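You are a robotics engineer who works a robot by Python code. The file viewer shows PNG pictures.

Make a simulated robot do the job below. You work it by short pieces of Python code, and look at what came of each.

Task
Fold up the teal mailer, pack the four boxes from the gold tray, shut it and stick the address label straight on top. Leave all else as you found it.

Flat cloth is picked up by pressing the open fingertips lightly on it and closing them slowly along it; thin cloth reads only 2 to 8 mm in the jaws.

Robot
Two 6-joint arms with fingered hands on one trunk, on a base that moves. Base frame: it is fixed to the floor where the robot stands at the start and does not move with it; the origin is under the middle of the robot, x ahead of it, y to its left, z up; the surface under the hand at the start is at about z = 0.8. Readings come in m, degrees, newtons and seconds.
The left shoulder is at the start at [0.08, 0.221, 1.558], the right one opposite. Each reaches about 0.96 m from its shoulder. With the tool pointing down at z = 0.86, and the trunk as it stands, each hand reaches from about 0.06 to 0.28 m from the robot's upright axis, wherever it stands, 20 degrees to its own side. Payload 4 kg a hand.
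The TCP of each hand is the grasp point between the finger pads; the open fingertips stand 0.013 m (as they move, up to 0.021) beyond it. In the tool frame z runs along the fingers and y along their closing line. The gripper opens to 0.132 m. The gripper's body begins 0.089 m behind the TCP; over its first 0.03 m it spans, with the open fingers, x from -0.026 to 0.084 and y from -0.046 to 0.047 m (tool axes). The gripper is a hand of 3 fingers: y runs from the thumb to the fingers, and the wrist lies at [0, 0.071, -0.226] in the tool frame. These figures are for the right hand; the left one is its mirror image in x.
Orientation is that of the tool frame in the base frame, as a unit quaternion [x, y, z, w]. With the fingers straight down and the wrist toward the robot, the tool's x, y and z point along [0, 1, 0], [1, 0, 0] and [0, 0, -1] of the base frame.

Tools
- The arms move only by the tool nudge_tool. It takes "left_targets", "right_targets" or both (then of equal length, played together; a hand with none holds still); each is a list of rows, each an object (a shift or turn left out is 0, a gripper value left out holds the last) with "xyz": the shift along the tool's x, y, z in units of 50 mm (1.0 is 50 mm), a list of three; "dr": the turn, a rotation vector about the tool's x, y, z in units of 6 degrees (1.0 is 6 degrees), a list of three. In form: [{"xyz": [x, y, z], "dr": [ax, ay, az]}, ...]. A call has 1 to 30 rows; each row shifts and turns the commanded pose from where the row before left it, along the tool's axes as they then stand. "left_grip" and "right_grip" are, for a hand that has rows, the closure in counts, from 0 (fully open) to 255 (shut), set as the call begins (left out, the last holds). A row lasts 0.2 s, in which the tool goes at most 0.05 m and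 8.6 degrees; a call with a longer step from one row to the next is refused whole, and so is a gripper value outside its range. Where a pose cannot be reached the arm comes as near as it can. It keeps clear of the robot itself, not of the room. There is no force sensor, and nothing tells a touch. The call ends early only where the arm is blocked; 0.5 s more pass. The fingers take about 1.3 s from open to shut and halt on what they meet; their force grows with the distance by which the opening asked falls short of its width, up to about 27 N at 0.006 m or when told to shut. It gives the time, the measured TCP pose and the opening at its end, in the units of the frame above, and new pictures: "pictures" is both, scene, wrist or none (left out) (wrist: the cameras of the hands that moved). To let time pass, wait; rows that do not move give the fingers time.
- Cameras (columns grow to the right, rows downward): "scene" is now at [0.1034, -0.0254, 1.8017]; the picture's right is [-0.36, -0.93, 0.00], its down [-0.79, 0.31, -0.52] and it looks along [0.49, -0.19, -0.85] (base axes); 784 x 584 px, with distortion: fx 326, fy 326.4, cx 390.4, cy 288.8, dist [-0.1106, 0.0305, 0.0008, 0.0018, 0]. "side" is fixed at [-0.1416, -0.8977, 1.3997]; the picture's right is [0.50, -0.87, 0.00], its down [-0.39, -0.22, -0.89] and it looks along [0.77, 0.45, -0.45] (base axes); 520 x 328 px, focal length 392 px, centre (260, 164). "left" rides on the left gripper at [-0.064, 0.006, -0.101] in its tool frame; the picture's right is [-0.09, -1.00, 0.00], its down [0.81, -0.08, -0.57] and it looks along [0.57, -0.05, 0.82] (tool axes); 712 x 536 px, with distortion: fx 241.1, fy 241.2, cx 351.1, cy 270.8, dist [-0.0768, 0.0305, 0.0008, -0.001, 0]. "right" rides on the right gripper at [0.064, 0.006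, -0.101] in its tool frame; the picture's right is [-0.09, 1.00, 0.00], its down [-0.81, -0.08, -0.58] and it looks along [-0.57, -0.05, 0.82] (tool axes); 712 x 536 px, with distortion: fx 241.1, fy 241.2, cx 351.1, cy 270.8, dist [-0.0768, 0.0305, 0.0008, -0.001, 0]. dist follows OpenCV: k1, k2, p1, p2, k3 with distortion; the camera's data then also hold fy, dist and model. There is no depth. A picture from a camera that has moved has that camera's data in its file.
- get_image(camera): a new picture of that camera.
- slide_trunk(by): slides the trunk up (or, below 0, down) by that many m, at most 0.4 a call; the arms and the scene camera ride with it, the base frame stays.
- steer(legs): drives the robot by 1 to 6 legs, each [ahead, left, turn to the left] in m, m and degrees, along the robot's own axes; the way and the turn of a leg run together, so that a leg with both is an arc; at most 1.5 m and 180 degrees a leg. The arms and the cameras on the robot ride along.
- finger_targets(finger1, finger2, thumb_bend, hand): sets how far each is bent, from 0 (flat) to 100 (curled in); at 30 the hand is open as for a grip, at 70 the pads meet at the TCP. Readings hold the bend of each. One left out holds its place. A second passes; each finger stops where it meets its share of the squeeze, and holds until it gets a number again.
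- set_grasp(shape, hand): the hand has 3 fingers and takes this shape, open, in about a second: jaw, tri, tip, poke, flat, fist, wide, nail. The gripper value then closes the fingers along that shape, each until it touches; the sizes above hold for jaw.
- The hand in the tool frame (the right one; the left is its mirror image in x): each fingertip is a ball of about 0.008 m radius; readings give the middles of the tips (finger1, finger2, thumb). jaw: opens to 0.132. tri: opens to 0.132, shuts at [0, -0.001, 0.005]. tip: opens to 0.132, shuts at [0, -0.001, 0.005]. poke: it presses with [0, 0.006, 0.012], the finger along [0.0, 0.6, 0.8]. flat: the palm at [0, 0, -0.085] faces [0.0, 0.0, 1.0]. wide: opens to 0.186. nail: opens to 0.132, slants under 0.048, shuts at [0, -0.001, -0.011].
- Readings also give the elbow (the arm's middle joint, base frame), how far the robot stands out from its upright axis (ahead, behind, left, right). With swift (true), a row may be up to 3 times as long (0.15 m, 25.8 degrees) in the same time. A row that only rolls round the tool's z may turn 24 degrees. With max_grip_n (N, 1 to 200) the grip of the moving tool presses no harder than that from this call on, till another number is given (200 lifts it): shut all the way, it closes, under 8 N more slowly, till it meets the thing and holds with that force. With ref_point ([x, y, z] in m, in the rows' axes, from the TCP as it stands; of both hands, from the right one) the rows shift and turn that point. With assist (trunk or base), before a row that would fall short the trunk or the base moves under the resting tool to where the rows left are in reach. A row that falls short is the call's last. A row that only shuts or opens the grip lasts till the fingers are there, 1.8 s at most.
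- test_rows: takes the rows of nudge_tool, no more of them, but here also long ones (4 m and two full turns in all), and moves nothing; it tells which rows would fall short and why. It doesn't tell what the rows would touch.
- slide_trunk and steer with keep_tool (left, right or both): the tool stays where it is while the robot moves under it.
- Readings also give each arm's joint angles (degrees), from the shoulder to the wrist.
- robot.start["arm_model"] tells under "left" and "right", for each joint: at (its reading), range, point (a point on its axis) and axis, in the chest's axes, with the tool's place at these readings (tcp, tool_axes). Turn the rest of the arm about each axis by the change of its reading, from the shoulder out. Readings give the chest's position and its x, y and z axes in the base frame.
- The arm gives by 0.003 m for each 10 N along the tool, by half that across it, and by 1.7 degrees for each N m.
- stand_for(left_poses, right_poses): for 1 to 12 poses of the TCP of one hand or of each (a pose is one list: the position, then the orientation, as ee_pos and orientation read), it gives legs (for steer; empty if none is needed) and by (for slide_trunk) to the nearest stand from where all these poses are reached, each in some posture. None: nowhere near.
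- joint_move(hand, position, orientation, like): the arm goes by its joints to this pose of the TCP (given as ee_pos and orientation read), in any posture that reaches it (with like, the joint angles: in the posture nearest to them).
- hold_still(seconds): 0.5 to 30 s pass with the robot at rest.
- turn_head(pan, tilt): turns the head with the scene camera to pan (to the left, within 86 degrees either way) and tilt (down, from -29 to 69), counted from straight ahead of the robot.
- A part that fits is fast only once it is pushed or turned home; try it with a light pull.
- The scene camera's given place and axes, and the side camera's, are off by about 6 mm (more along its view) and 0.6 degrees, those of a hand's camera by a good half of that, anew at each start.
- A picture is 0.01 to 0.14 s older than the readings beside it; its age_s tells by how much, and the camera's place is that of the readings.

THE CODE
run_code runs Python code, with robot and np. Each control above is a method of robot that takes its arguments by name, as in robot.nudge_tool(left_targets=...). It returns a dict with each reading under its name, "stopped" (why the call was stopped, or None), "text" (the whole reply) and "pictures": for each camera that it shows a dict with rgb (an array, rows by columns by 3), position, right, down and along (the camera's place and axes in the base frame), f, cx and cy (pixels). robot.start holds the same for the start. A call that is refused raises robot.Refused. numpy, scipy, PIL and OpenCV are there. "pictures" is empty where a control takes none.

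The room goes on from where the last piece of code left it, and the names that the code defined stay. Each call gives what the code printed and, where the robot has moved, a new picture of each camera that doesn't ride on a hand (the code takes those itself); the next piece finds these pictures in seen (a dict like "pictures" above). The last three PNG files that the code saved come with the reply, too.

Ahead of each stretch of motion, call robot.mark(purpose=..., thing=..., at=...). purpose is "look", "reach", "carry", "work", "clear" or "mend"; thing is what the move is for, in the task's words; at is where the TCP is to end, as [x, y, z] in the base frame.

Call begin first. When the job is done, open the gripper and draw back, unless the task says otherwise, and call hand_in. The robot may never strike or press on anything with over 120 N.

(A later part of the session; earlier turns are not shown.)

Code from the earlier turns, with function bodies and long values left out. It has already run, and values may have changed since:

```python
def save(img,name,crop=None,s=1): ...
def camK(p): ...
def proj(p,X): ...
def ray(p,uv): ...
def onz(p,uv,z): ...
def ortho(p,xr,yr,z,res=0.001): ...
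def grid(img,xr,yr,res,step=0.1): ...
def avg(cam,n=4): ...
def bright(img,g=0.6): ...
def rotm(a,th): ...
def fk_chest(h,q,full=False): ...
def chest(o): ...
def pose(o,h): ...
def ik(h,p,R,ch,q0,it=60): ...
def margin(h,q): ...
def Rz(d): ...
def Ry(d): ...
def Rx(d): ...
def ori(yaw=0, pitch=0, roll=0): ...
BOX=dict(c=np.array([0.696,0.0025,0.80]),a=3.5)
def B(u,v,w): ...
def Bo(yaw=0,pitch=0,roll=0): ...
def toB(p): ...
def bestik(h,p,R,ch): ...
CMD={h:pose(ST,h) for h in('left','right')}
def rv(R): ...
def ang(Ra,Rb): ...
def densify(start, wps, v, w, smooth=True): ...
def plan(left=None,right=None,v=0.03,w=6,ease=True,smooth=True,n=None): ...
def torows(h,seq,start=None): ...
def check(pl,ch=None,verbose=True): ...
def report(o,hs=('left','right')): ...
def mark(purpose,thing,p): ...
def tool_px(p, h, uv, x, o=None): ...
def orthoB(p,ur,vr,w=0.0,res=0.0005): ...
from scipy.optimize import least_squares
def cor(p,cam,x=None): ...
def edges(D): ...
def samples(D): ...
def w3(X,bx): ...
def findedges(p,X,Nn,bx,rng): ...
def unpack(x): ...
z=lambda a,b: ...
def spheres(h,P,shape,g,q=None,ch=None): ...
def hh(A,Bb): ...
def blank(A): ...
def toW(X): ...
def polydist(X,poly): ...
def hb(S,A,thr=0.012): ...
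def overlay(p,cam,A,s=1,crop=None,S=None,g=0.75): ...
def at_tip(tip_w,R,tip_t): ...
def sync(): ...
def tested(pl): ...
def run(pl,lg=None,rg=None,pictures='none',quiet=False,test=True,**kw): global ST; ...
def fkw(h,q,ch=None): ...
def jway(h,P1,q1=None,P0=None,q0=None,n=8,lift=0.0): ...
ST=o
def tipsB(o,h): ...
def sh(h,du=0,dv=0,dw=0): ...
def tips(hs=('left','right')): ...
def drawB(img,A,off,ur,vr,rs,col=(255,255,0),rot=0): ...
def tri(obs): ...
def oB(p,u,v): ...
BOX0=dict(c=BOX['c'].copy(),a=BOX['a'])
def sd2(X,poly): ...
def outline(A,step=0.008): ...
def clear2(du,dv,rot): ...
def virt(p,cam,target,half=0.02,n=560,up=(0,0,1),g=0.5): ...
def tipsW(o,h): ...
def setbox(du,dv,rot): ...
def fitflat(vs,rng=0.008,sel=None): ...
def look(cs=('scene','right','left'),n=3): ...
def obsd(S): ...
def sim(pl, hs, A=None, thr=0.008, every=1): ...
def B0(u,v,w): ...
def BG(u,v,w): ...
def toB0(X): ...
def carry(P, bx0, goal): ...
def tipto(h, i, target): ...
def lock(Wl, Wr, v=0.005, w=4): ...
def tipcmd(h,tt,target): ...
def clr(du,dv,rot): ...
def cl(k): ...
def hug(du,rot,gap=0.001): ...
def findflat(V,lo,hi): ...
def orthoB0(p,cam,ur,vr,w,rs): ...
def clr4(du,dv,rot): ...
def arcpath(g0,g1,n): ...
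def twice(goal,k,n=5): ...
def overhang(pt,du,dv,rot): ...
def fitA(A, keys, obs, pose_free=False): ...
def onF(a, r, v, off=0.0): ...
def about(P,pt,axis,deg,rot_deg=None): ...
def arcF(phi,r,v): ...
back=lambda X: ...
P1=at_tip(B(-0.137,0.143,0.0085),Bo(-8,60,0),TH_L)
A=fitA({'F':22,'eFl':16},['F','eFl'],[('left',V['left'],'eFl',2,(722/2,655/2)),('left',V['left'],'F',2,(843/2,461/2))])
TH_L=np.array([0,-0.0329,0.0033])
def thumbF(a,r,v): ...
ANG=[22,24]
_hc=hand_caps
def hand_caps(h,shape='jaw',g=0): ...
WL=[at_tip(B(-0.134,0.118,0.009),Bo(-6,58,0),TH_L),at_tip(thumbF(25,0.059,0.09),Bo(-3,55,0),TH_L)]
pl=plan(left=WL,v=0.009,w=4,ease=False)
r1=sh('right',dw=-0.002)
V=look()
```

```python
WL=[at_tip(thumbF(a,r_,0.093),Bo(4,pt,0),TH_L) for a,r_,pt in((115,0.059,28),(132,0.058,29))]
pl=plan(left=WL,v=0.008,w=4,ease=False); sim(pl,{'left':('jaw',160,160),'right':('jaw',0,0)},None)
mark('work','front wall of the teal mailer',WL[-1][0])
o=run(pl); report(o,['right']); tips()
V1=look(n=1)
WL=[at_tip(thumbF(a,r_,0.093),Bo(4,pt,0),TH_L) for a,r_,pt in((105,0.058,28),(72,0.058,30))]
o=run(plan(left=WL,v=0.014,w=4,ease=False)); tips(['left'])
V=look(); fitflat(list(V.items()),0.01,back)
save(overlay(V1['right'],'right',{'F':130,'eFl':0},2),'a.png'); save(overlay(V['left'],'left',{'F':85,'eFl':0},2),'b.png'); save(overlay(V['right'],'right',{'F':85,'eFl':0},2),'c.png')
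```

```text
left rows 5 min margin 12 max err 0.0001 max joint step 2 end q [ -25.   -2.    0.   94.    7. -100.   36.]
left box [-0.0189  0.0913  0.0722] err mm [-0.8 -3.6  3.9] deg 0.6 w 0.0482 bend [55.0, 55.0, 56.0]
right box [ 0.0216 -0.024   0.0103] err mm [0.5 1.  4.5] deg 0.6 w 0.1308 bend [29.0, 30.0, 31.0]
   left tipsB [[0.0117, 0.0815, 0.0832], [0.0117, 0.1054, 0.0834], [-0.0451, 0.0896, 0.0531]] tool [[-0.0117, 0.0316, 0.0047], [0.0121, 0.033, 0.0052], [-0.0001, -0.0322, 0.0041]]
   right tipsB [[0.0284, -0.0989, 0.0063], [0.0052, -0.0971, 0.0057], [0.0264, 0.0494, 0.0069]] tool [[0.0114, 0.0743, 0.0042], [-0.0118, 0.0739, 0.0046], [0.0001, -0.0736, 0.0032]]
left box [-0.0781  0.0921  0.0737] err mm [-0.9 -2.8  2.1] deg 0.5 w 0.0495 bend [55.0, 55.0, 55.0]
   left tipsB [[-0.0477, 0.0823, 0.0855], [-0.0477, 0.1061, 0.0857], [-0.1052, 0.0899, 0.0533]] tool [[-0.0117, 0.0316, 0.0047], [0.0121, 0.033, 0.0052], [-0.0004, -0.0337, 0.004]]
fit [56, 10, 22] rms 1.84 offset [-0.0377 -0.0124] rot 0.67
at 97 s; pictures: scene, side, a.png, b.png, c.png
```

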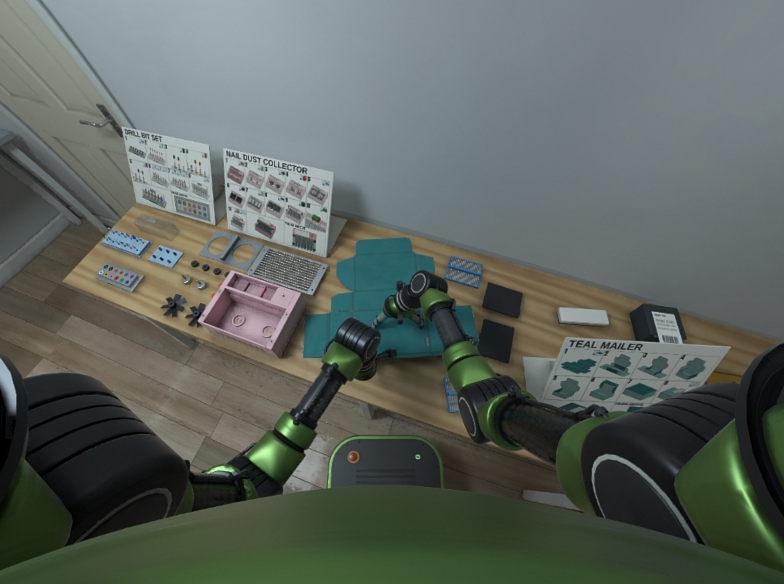

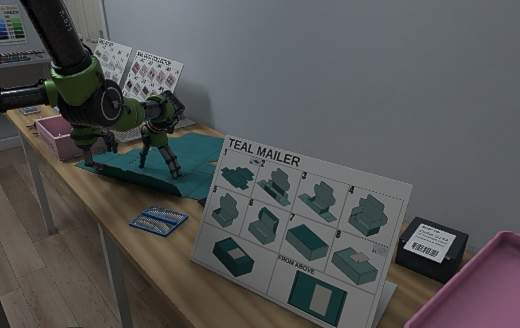

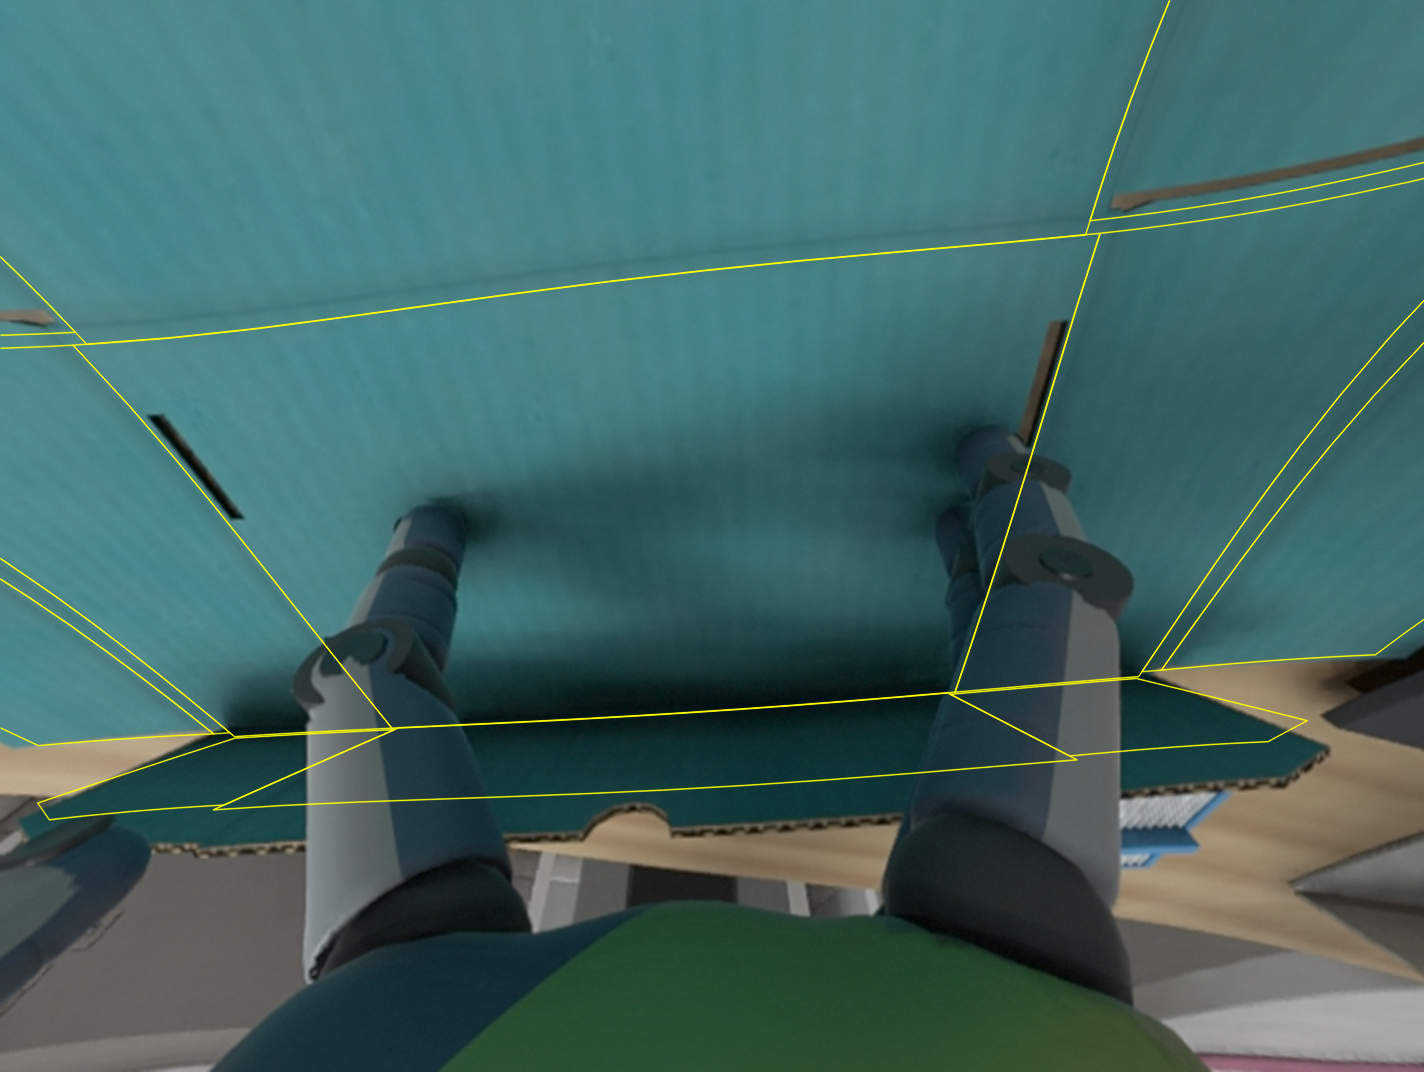

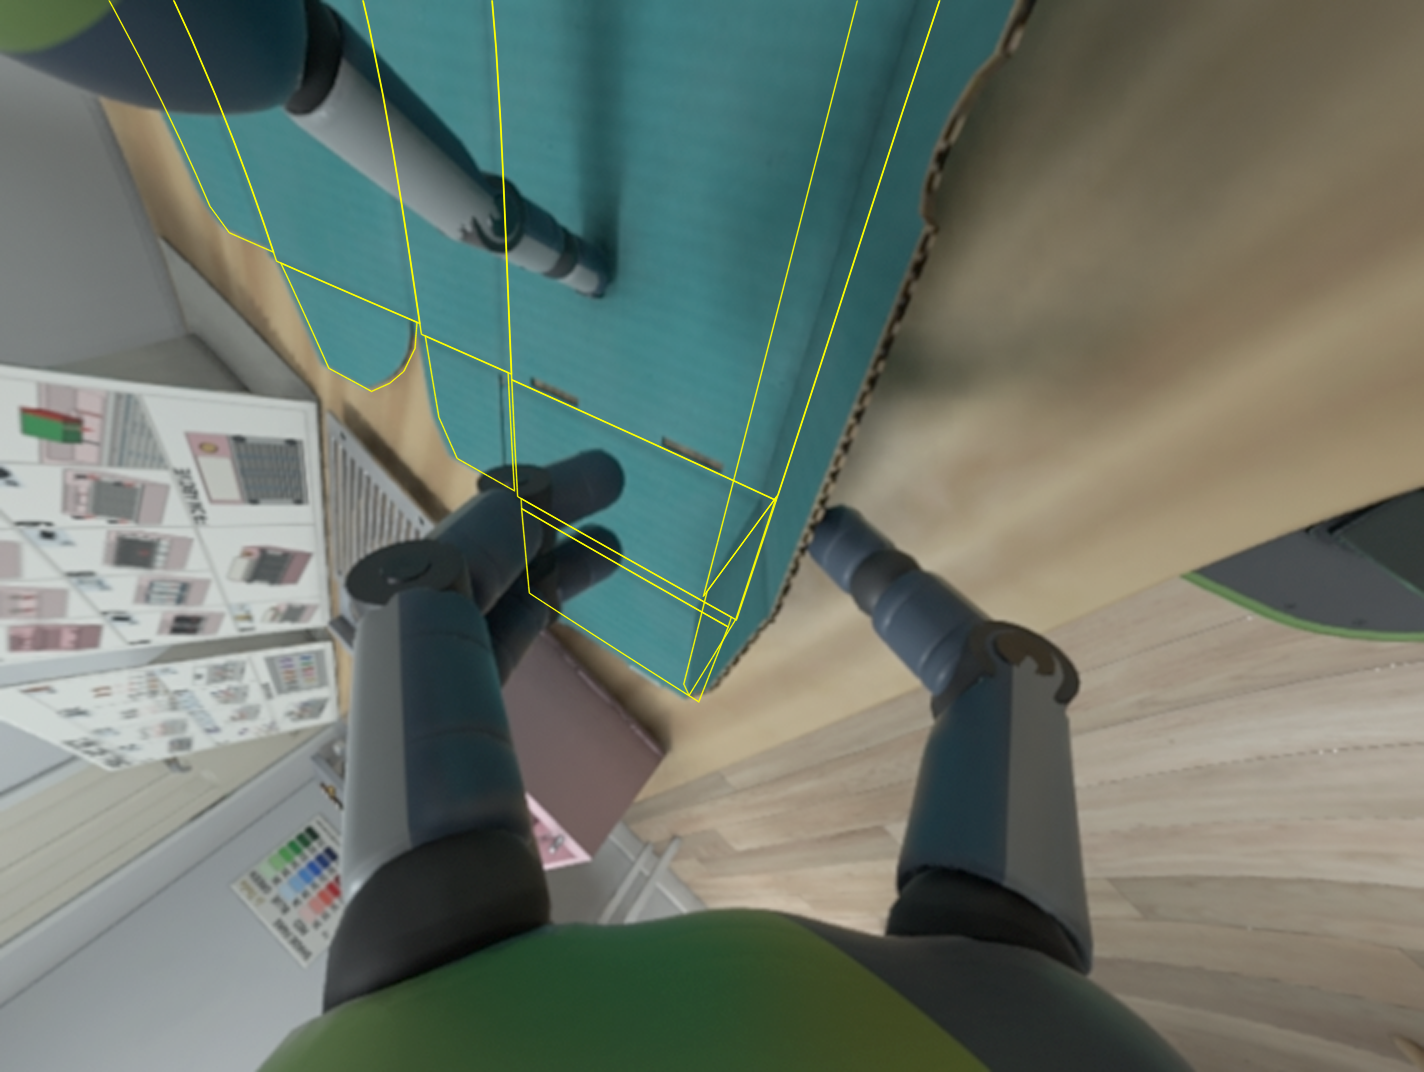

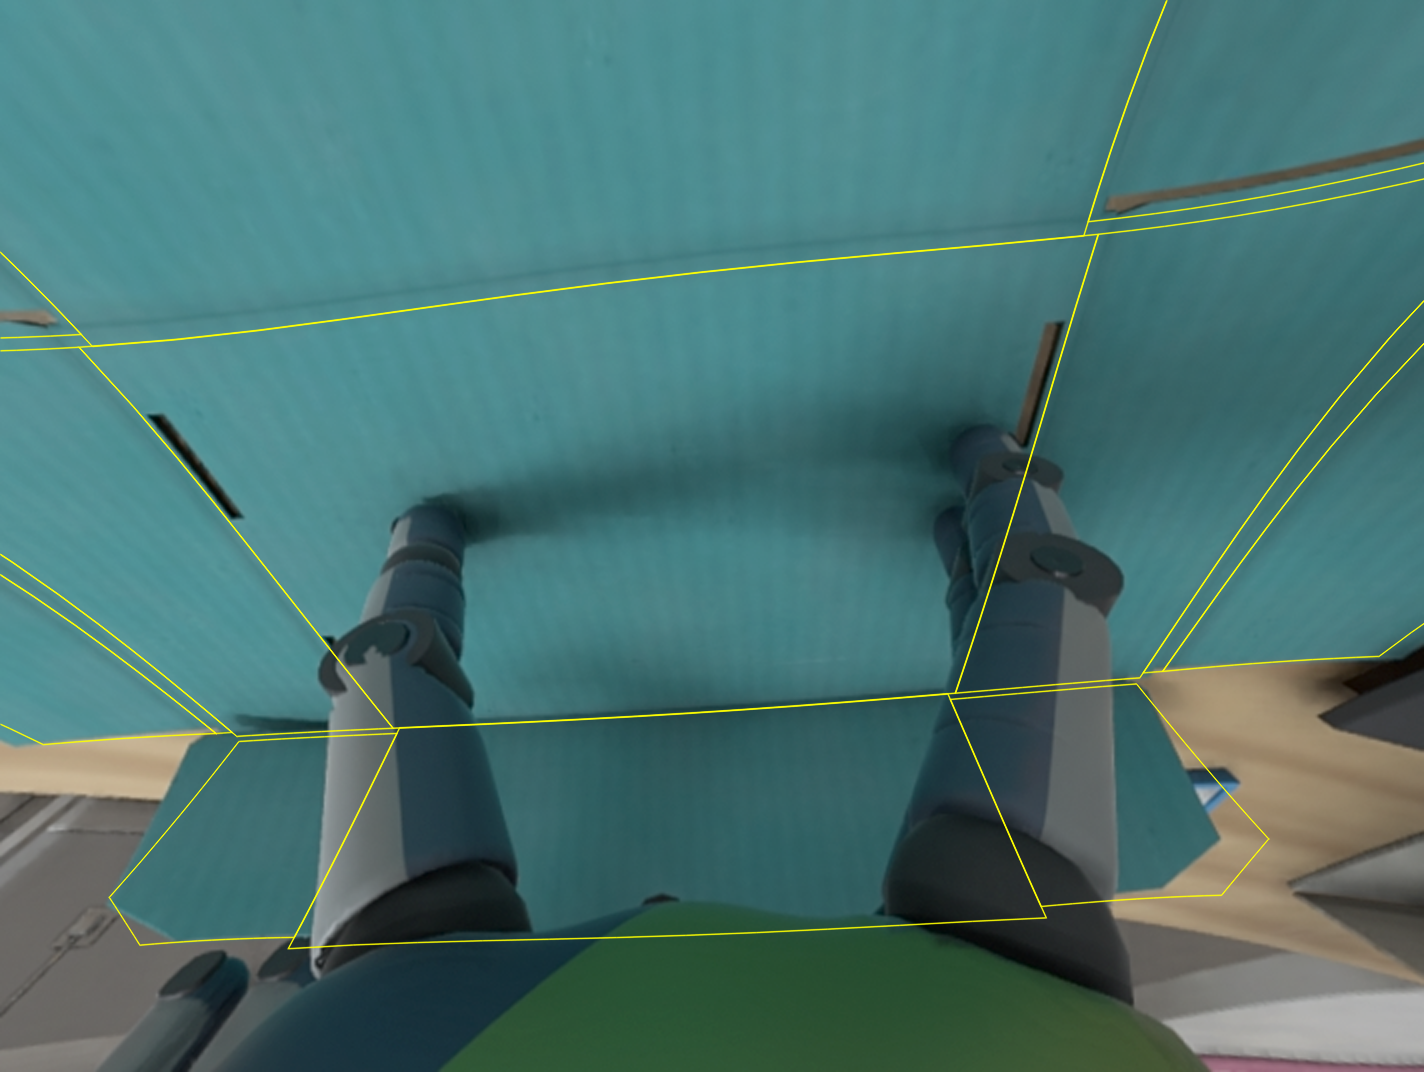

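```python
HV=0.1175
FEAT={}
for s,n in((1,'l'),(-1,'r')):
    for sg,k in((1,'K'),(-1,'F')):
        FEAT['slot'+k+n+'_far']=np.array([sg*0.057,s*0.1115,0]); FEAT['slot'+k+n+'_near']=np.array([sg*0.025,s*0.1115,0]); FEAT['slit'+k+n]=np.array([sg*0.0785,s*0.1155,0])
def fit(A,keys,obs,free='xya',show=True):
    c0=BOX['c'].copy(); a0=BOX['a']; nf=len(free)
    def setp(x):
        d=dict(zip(free,x[:nf])); BOX['c']=c0+np.array([d.get('x',0),d.get('y',0),d.get('z',0)]); BOX['a']=a0+d.get('a',0)
        A2=dict(A); A2.update(zip(keys,x[nf:])); return A2
    def res(x):
        Pn=blank(setp(x)); r=[]
        for ob in obs:
            c,p,f,uv=ob; q=cor(p,c); uv=np.array(uv,float)
            if isinstance(f,str): r.append(proj(q,toW(FEAT[f]))-uv)
            elif len(f)==2: r.append(proj(q,toW(Pn[f[0]][f[1]]))-uv)
            else:
                a,b=toW(Pn[f[0]][f[1]]),toW(Pn[f[0]][f[2]]); t,v=ray(q,[uv]); n=np.cross(a-t,b-t); n/=np.linalg.norm(n); r.append(np.array([n@v[0]*q['f']]))
        return np.concatenate(r)
    s=least_squares(res,np.r_[np.zeros(nf),[A.get(k,0.) for k in keys]],x_scale=[0.001 if f!='a' else 0.3 for f in free]+[1]*len(keys),loss='soft_l1',f_scale=2)
    A2=setp(s.x); print({k:round(float(A2[k]),1) for k in keys},'box',toB0(BOX['c']).round(4),round(BOX['a']-BOX0['a'],2),'res',s.fun.round(1) if show else '')
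    return A2
h2=lambda x,y:(x/2-0.25,y/2-0.25)
Vl,Vr=V['left'],V['right']
A=fit({'F':65,'eFl':10},['F','eFl','eFr'],[('right',Vr,'slotKl_far',h2(155,415)),('right',Vr,'slotKl_near',h2(236,518)),('right',Vr,'slotKr_far',h2(1055,323)),('right',Vr,'slitKr',h2(1108,204)),('right',Vr,'slitKl',h2(53,319)),
 ('left',Vl,'slotKl_far',h2(532,383)),('left',Vl,'slotKl_near',h2(578,403)),('left',Vl,'slotFl_near',h2(662,441)),('left',Vl,'slotFl_far',h2(722,468)),
 ('left',Vl,('F',2),h2(772,613)),('left',Vl,('F',1,2),h2(880,345)),('left',Vl,('eFl',2),h2(705,693)),('right',Vr,('eFr',2),h2(1221,838)),('right',Vr,('eFr',3),h2(1163,886)),('right',Vr,('eFl',1),h2(190,744))])
print(hb(spheres('left',pose(ST,'left'),'jaw',158),A),polydist(tipsB(ST,'left')[2:],blank(A)['F']))
A1=fit(dict(A,F=120),['F','eFr'],[('right',V1['right'],('eFr',2),h2(1328,746)),('right',V1['right'],('eFr',3),h2(1283,778)),('right',V1['right'],('F',1,2),h2(800,820)),('right',V1['right'],('F',1,2),h2(250,848))],free='')
```

```text
{'F': 64.3, 'eFl': 11.2, 'eFr': 0.3} box [-0.0335 -0.012   0.    ] 0.5 res [ 0.5 -2.4  1.7 -1.4 -2.5 -2.9 -2.9 -0.4  0.3 -1.2  0.2 -1.6  1.2 -0.9
  1.7 -0.8  2.6 -0.2  0.5  2.2  0.5 -7.2  2.1 -0.7  1.   0.5  2.9  5.
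 -6.4]
{'F': (5, 'th2')} [0.0122597]
{'F': 120.4, 'eFr': 0.4} box [-0.0335 -0.012   0.    ] 0.5 res [-4.4 -0.3 -0.9  0.5  0.5 -1.1]
at 97 s; pictures: none, as the robot has not moved
```

```python
WL=[at_tip(thumbF(a,0.059,0.088),Bo(4,pt,0),TH_L) for a,pt in((85,29),(102,28))]
mark('work','front wall of the teal mailer',WL[-1][0])
o=run(plan(left=WL,v=0.012,w=4,ease=False)); tips(['left']); t0=o['time']
V1=look(('right',),n=1)
o=robot.hold_still(seconds=6); ST=o; print(o['time']-t0)
WL=[at_tip(thumbF(72,0.059,0.088),Bo(4,30,0),TH_L)]
o=run(plan(left=WL,v=0.014,w=4,ease=False)); tips(['left'])
V=look()
save(overlay(V1['right'],'right',dict(A,F=98),2),'a.png'); save(overlay(V['left'],'left',A,2),'b.png'); save(overlay(V['right'],'right',A,2),'c.png')
```

```text
left box [-0.0478  0.0869  0.0798] err mm [-1.2 -3.   1.7] deg 0.3 w 0.052 bend [55.0, 55.0, 54.0]
   left tipsB [[-0.017, 0.0772, 0.0905], [-0.0171, 0.101, 0.0908], [-0.0774, 0.0849, 0.0594]] tool [[-0.0117, 0.0316, 0.0047], [0.0121, 0.033, 0.0052], [-0.0001, -0.0358, 0.0039]]
6.0
left box [-0.0776  0.0897  0.0735] err mm [-0.1 -0.2  1. ] deg 0.3 w 0.049 bend [55.0, 55.0, 55.0]
   left tipsB [[-0.0472, 0.08, 0.0853], [-0.0474, 0.1039, 0.0855], [-0.1043, 0.0875, 0.053]] tool [[-0.0117, 0.0316, 0.0047], [0.0121, 0.033, 0.0052], [-0.0003, -0.0334, 0.0043]]
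at 105 s; pictures: scene, side, a.png, b.png, c.png
```

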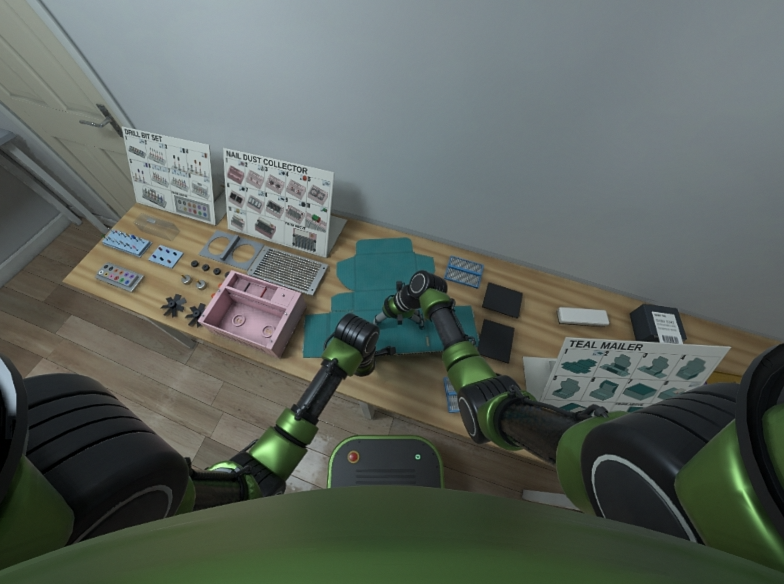

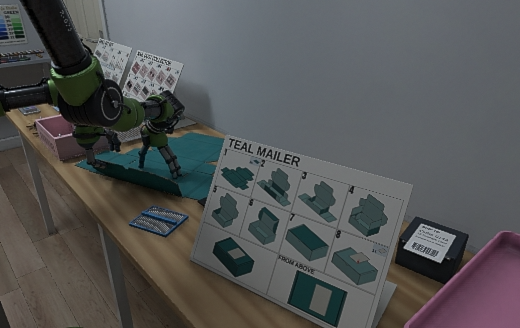

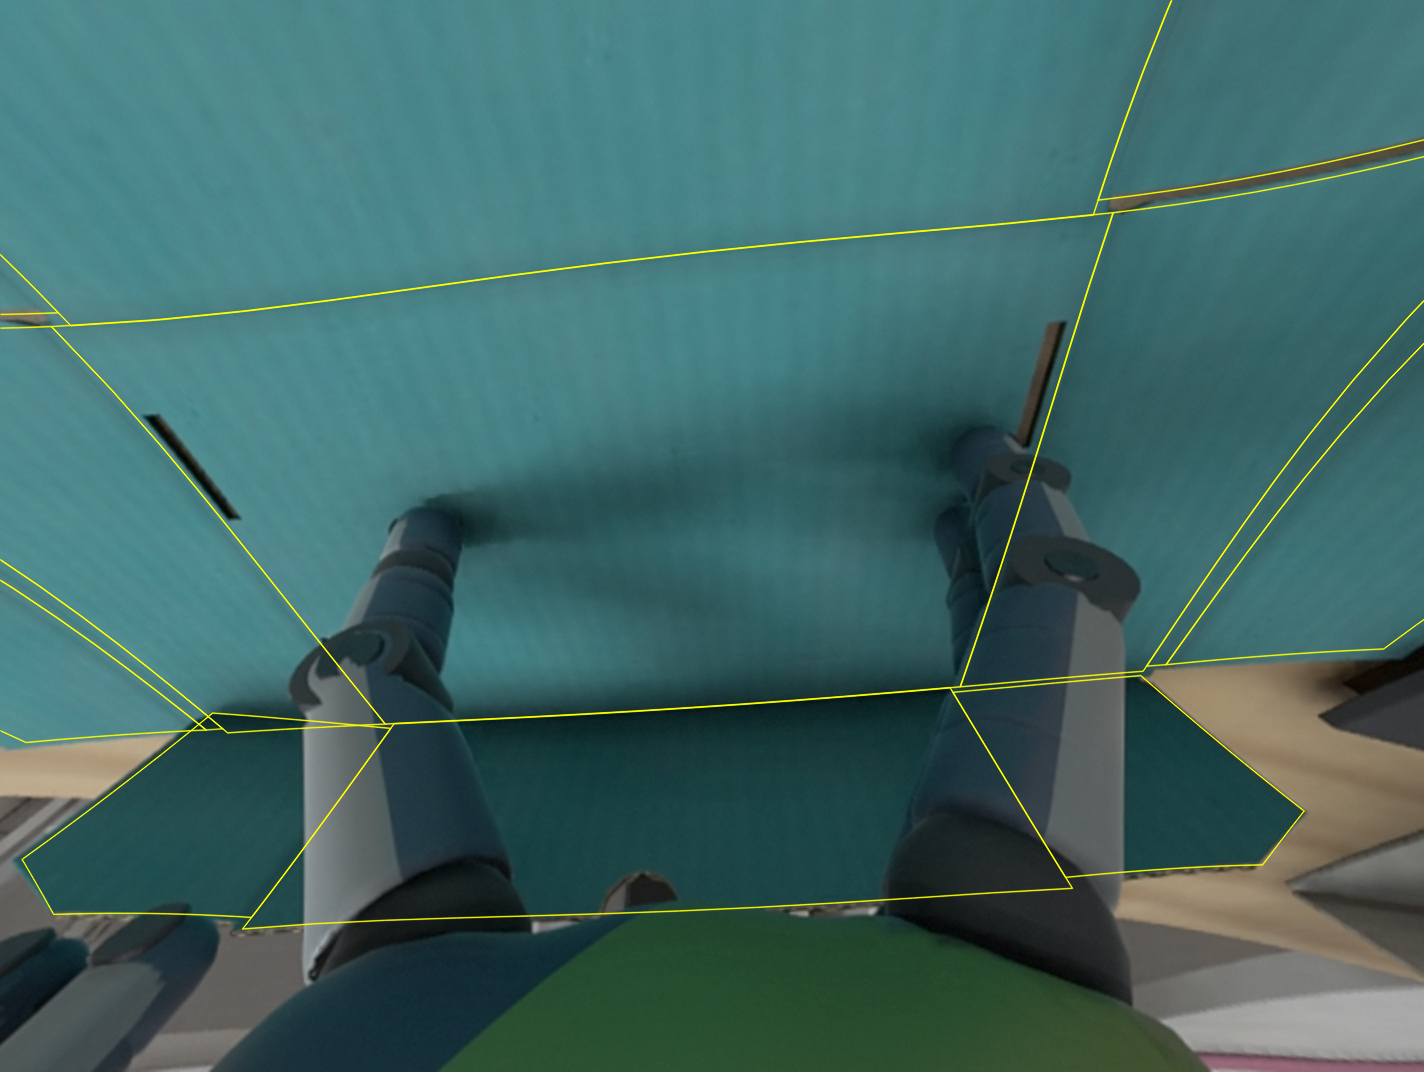

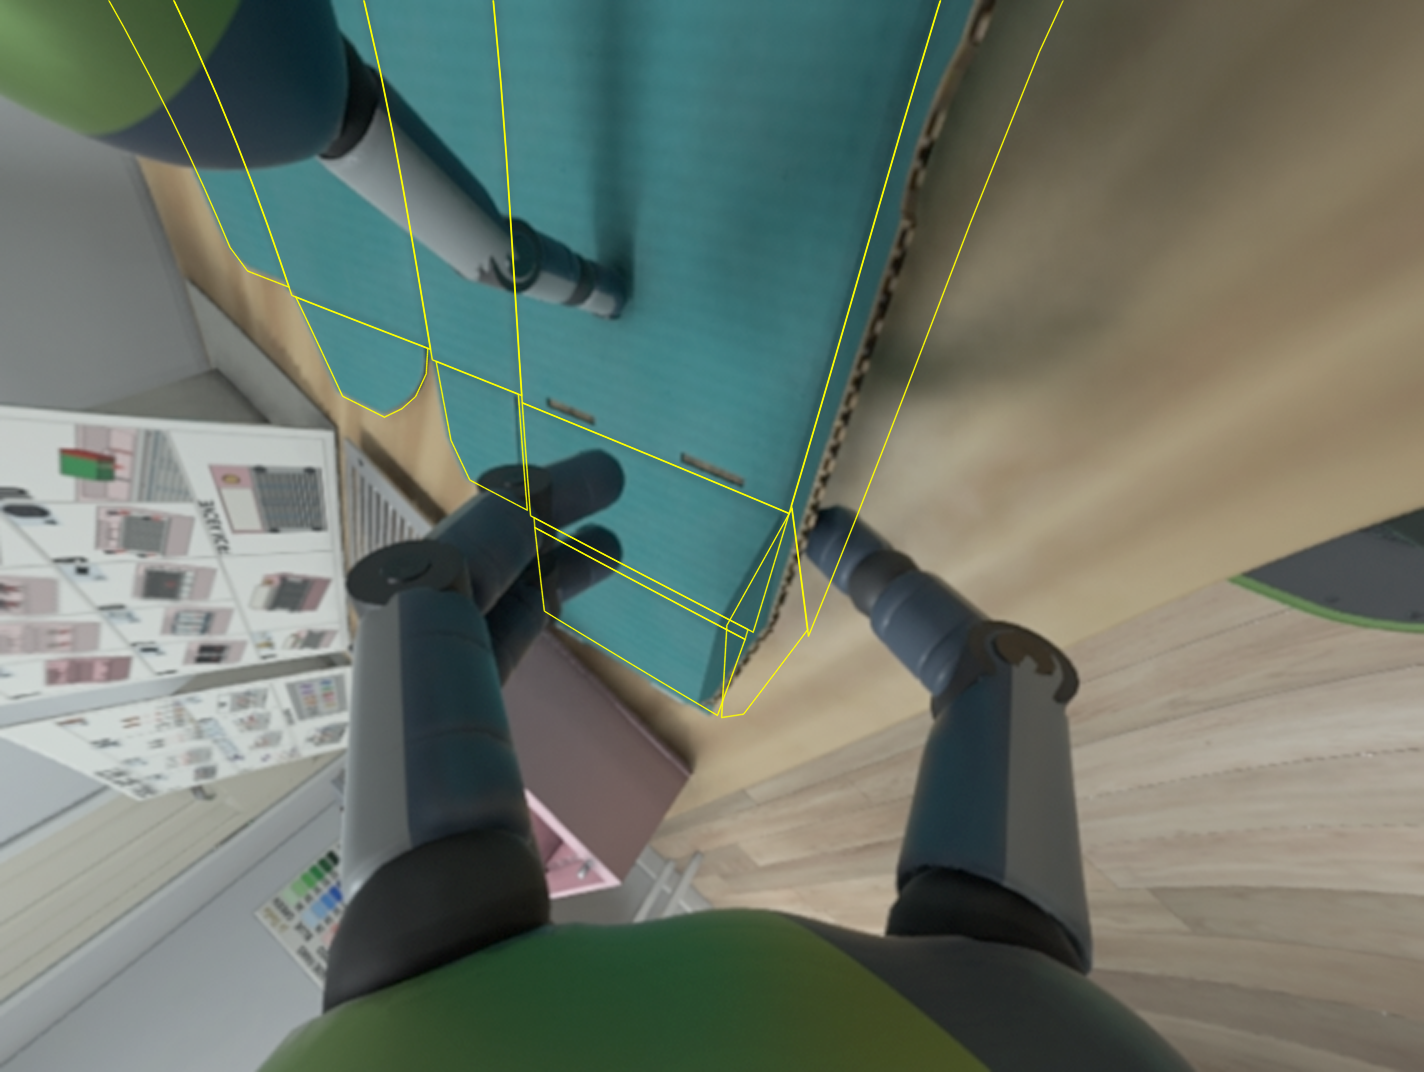

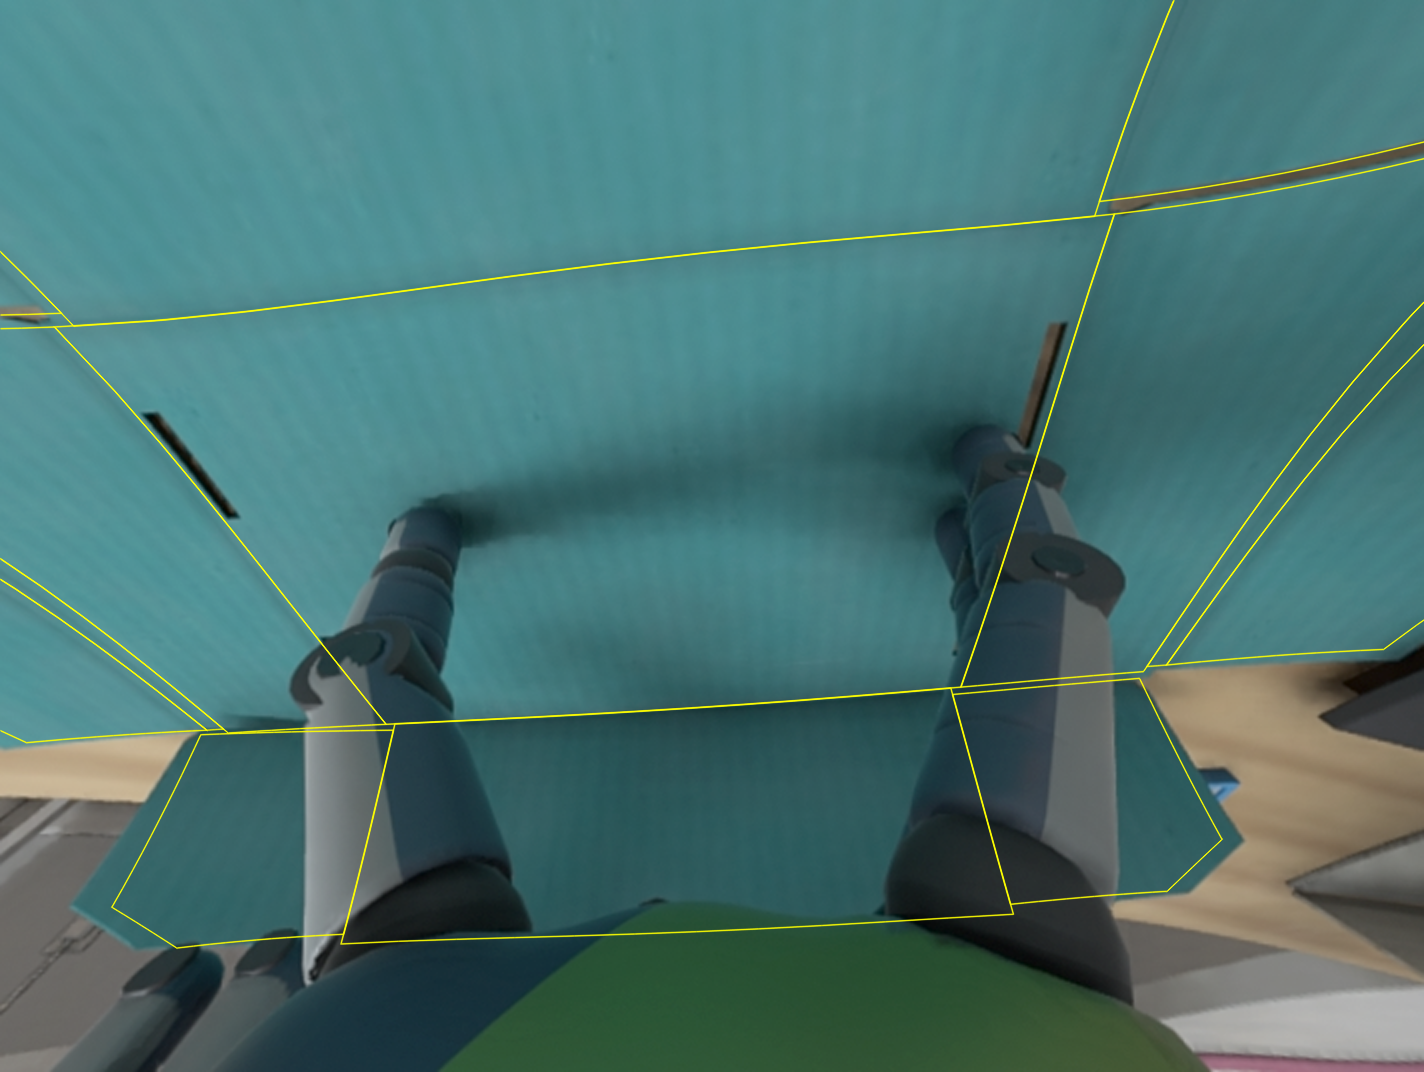

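```python
V=look(['scene','side','left','right'],2)
save(V['scene']['rgb'],'s.png',None,2)
save(V['side']['rgb'],'d.png',None,3)
save(V['left']['rgb'],'l.png',None,2)
print(A); print(BOX)
```

```text
{'F': np.float64(64.31121879173777), 'eFl': np.float64(11.170403814321407), 'eFr': np.float64(0.2793604621219644)}
{'c': array([ 0.66809716, -0.01426323,  0.80374601]), 'a': np.float64(4.202626279681062)}
at 105 s; pictures: s.png, d.png, l.png
```

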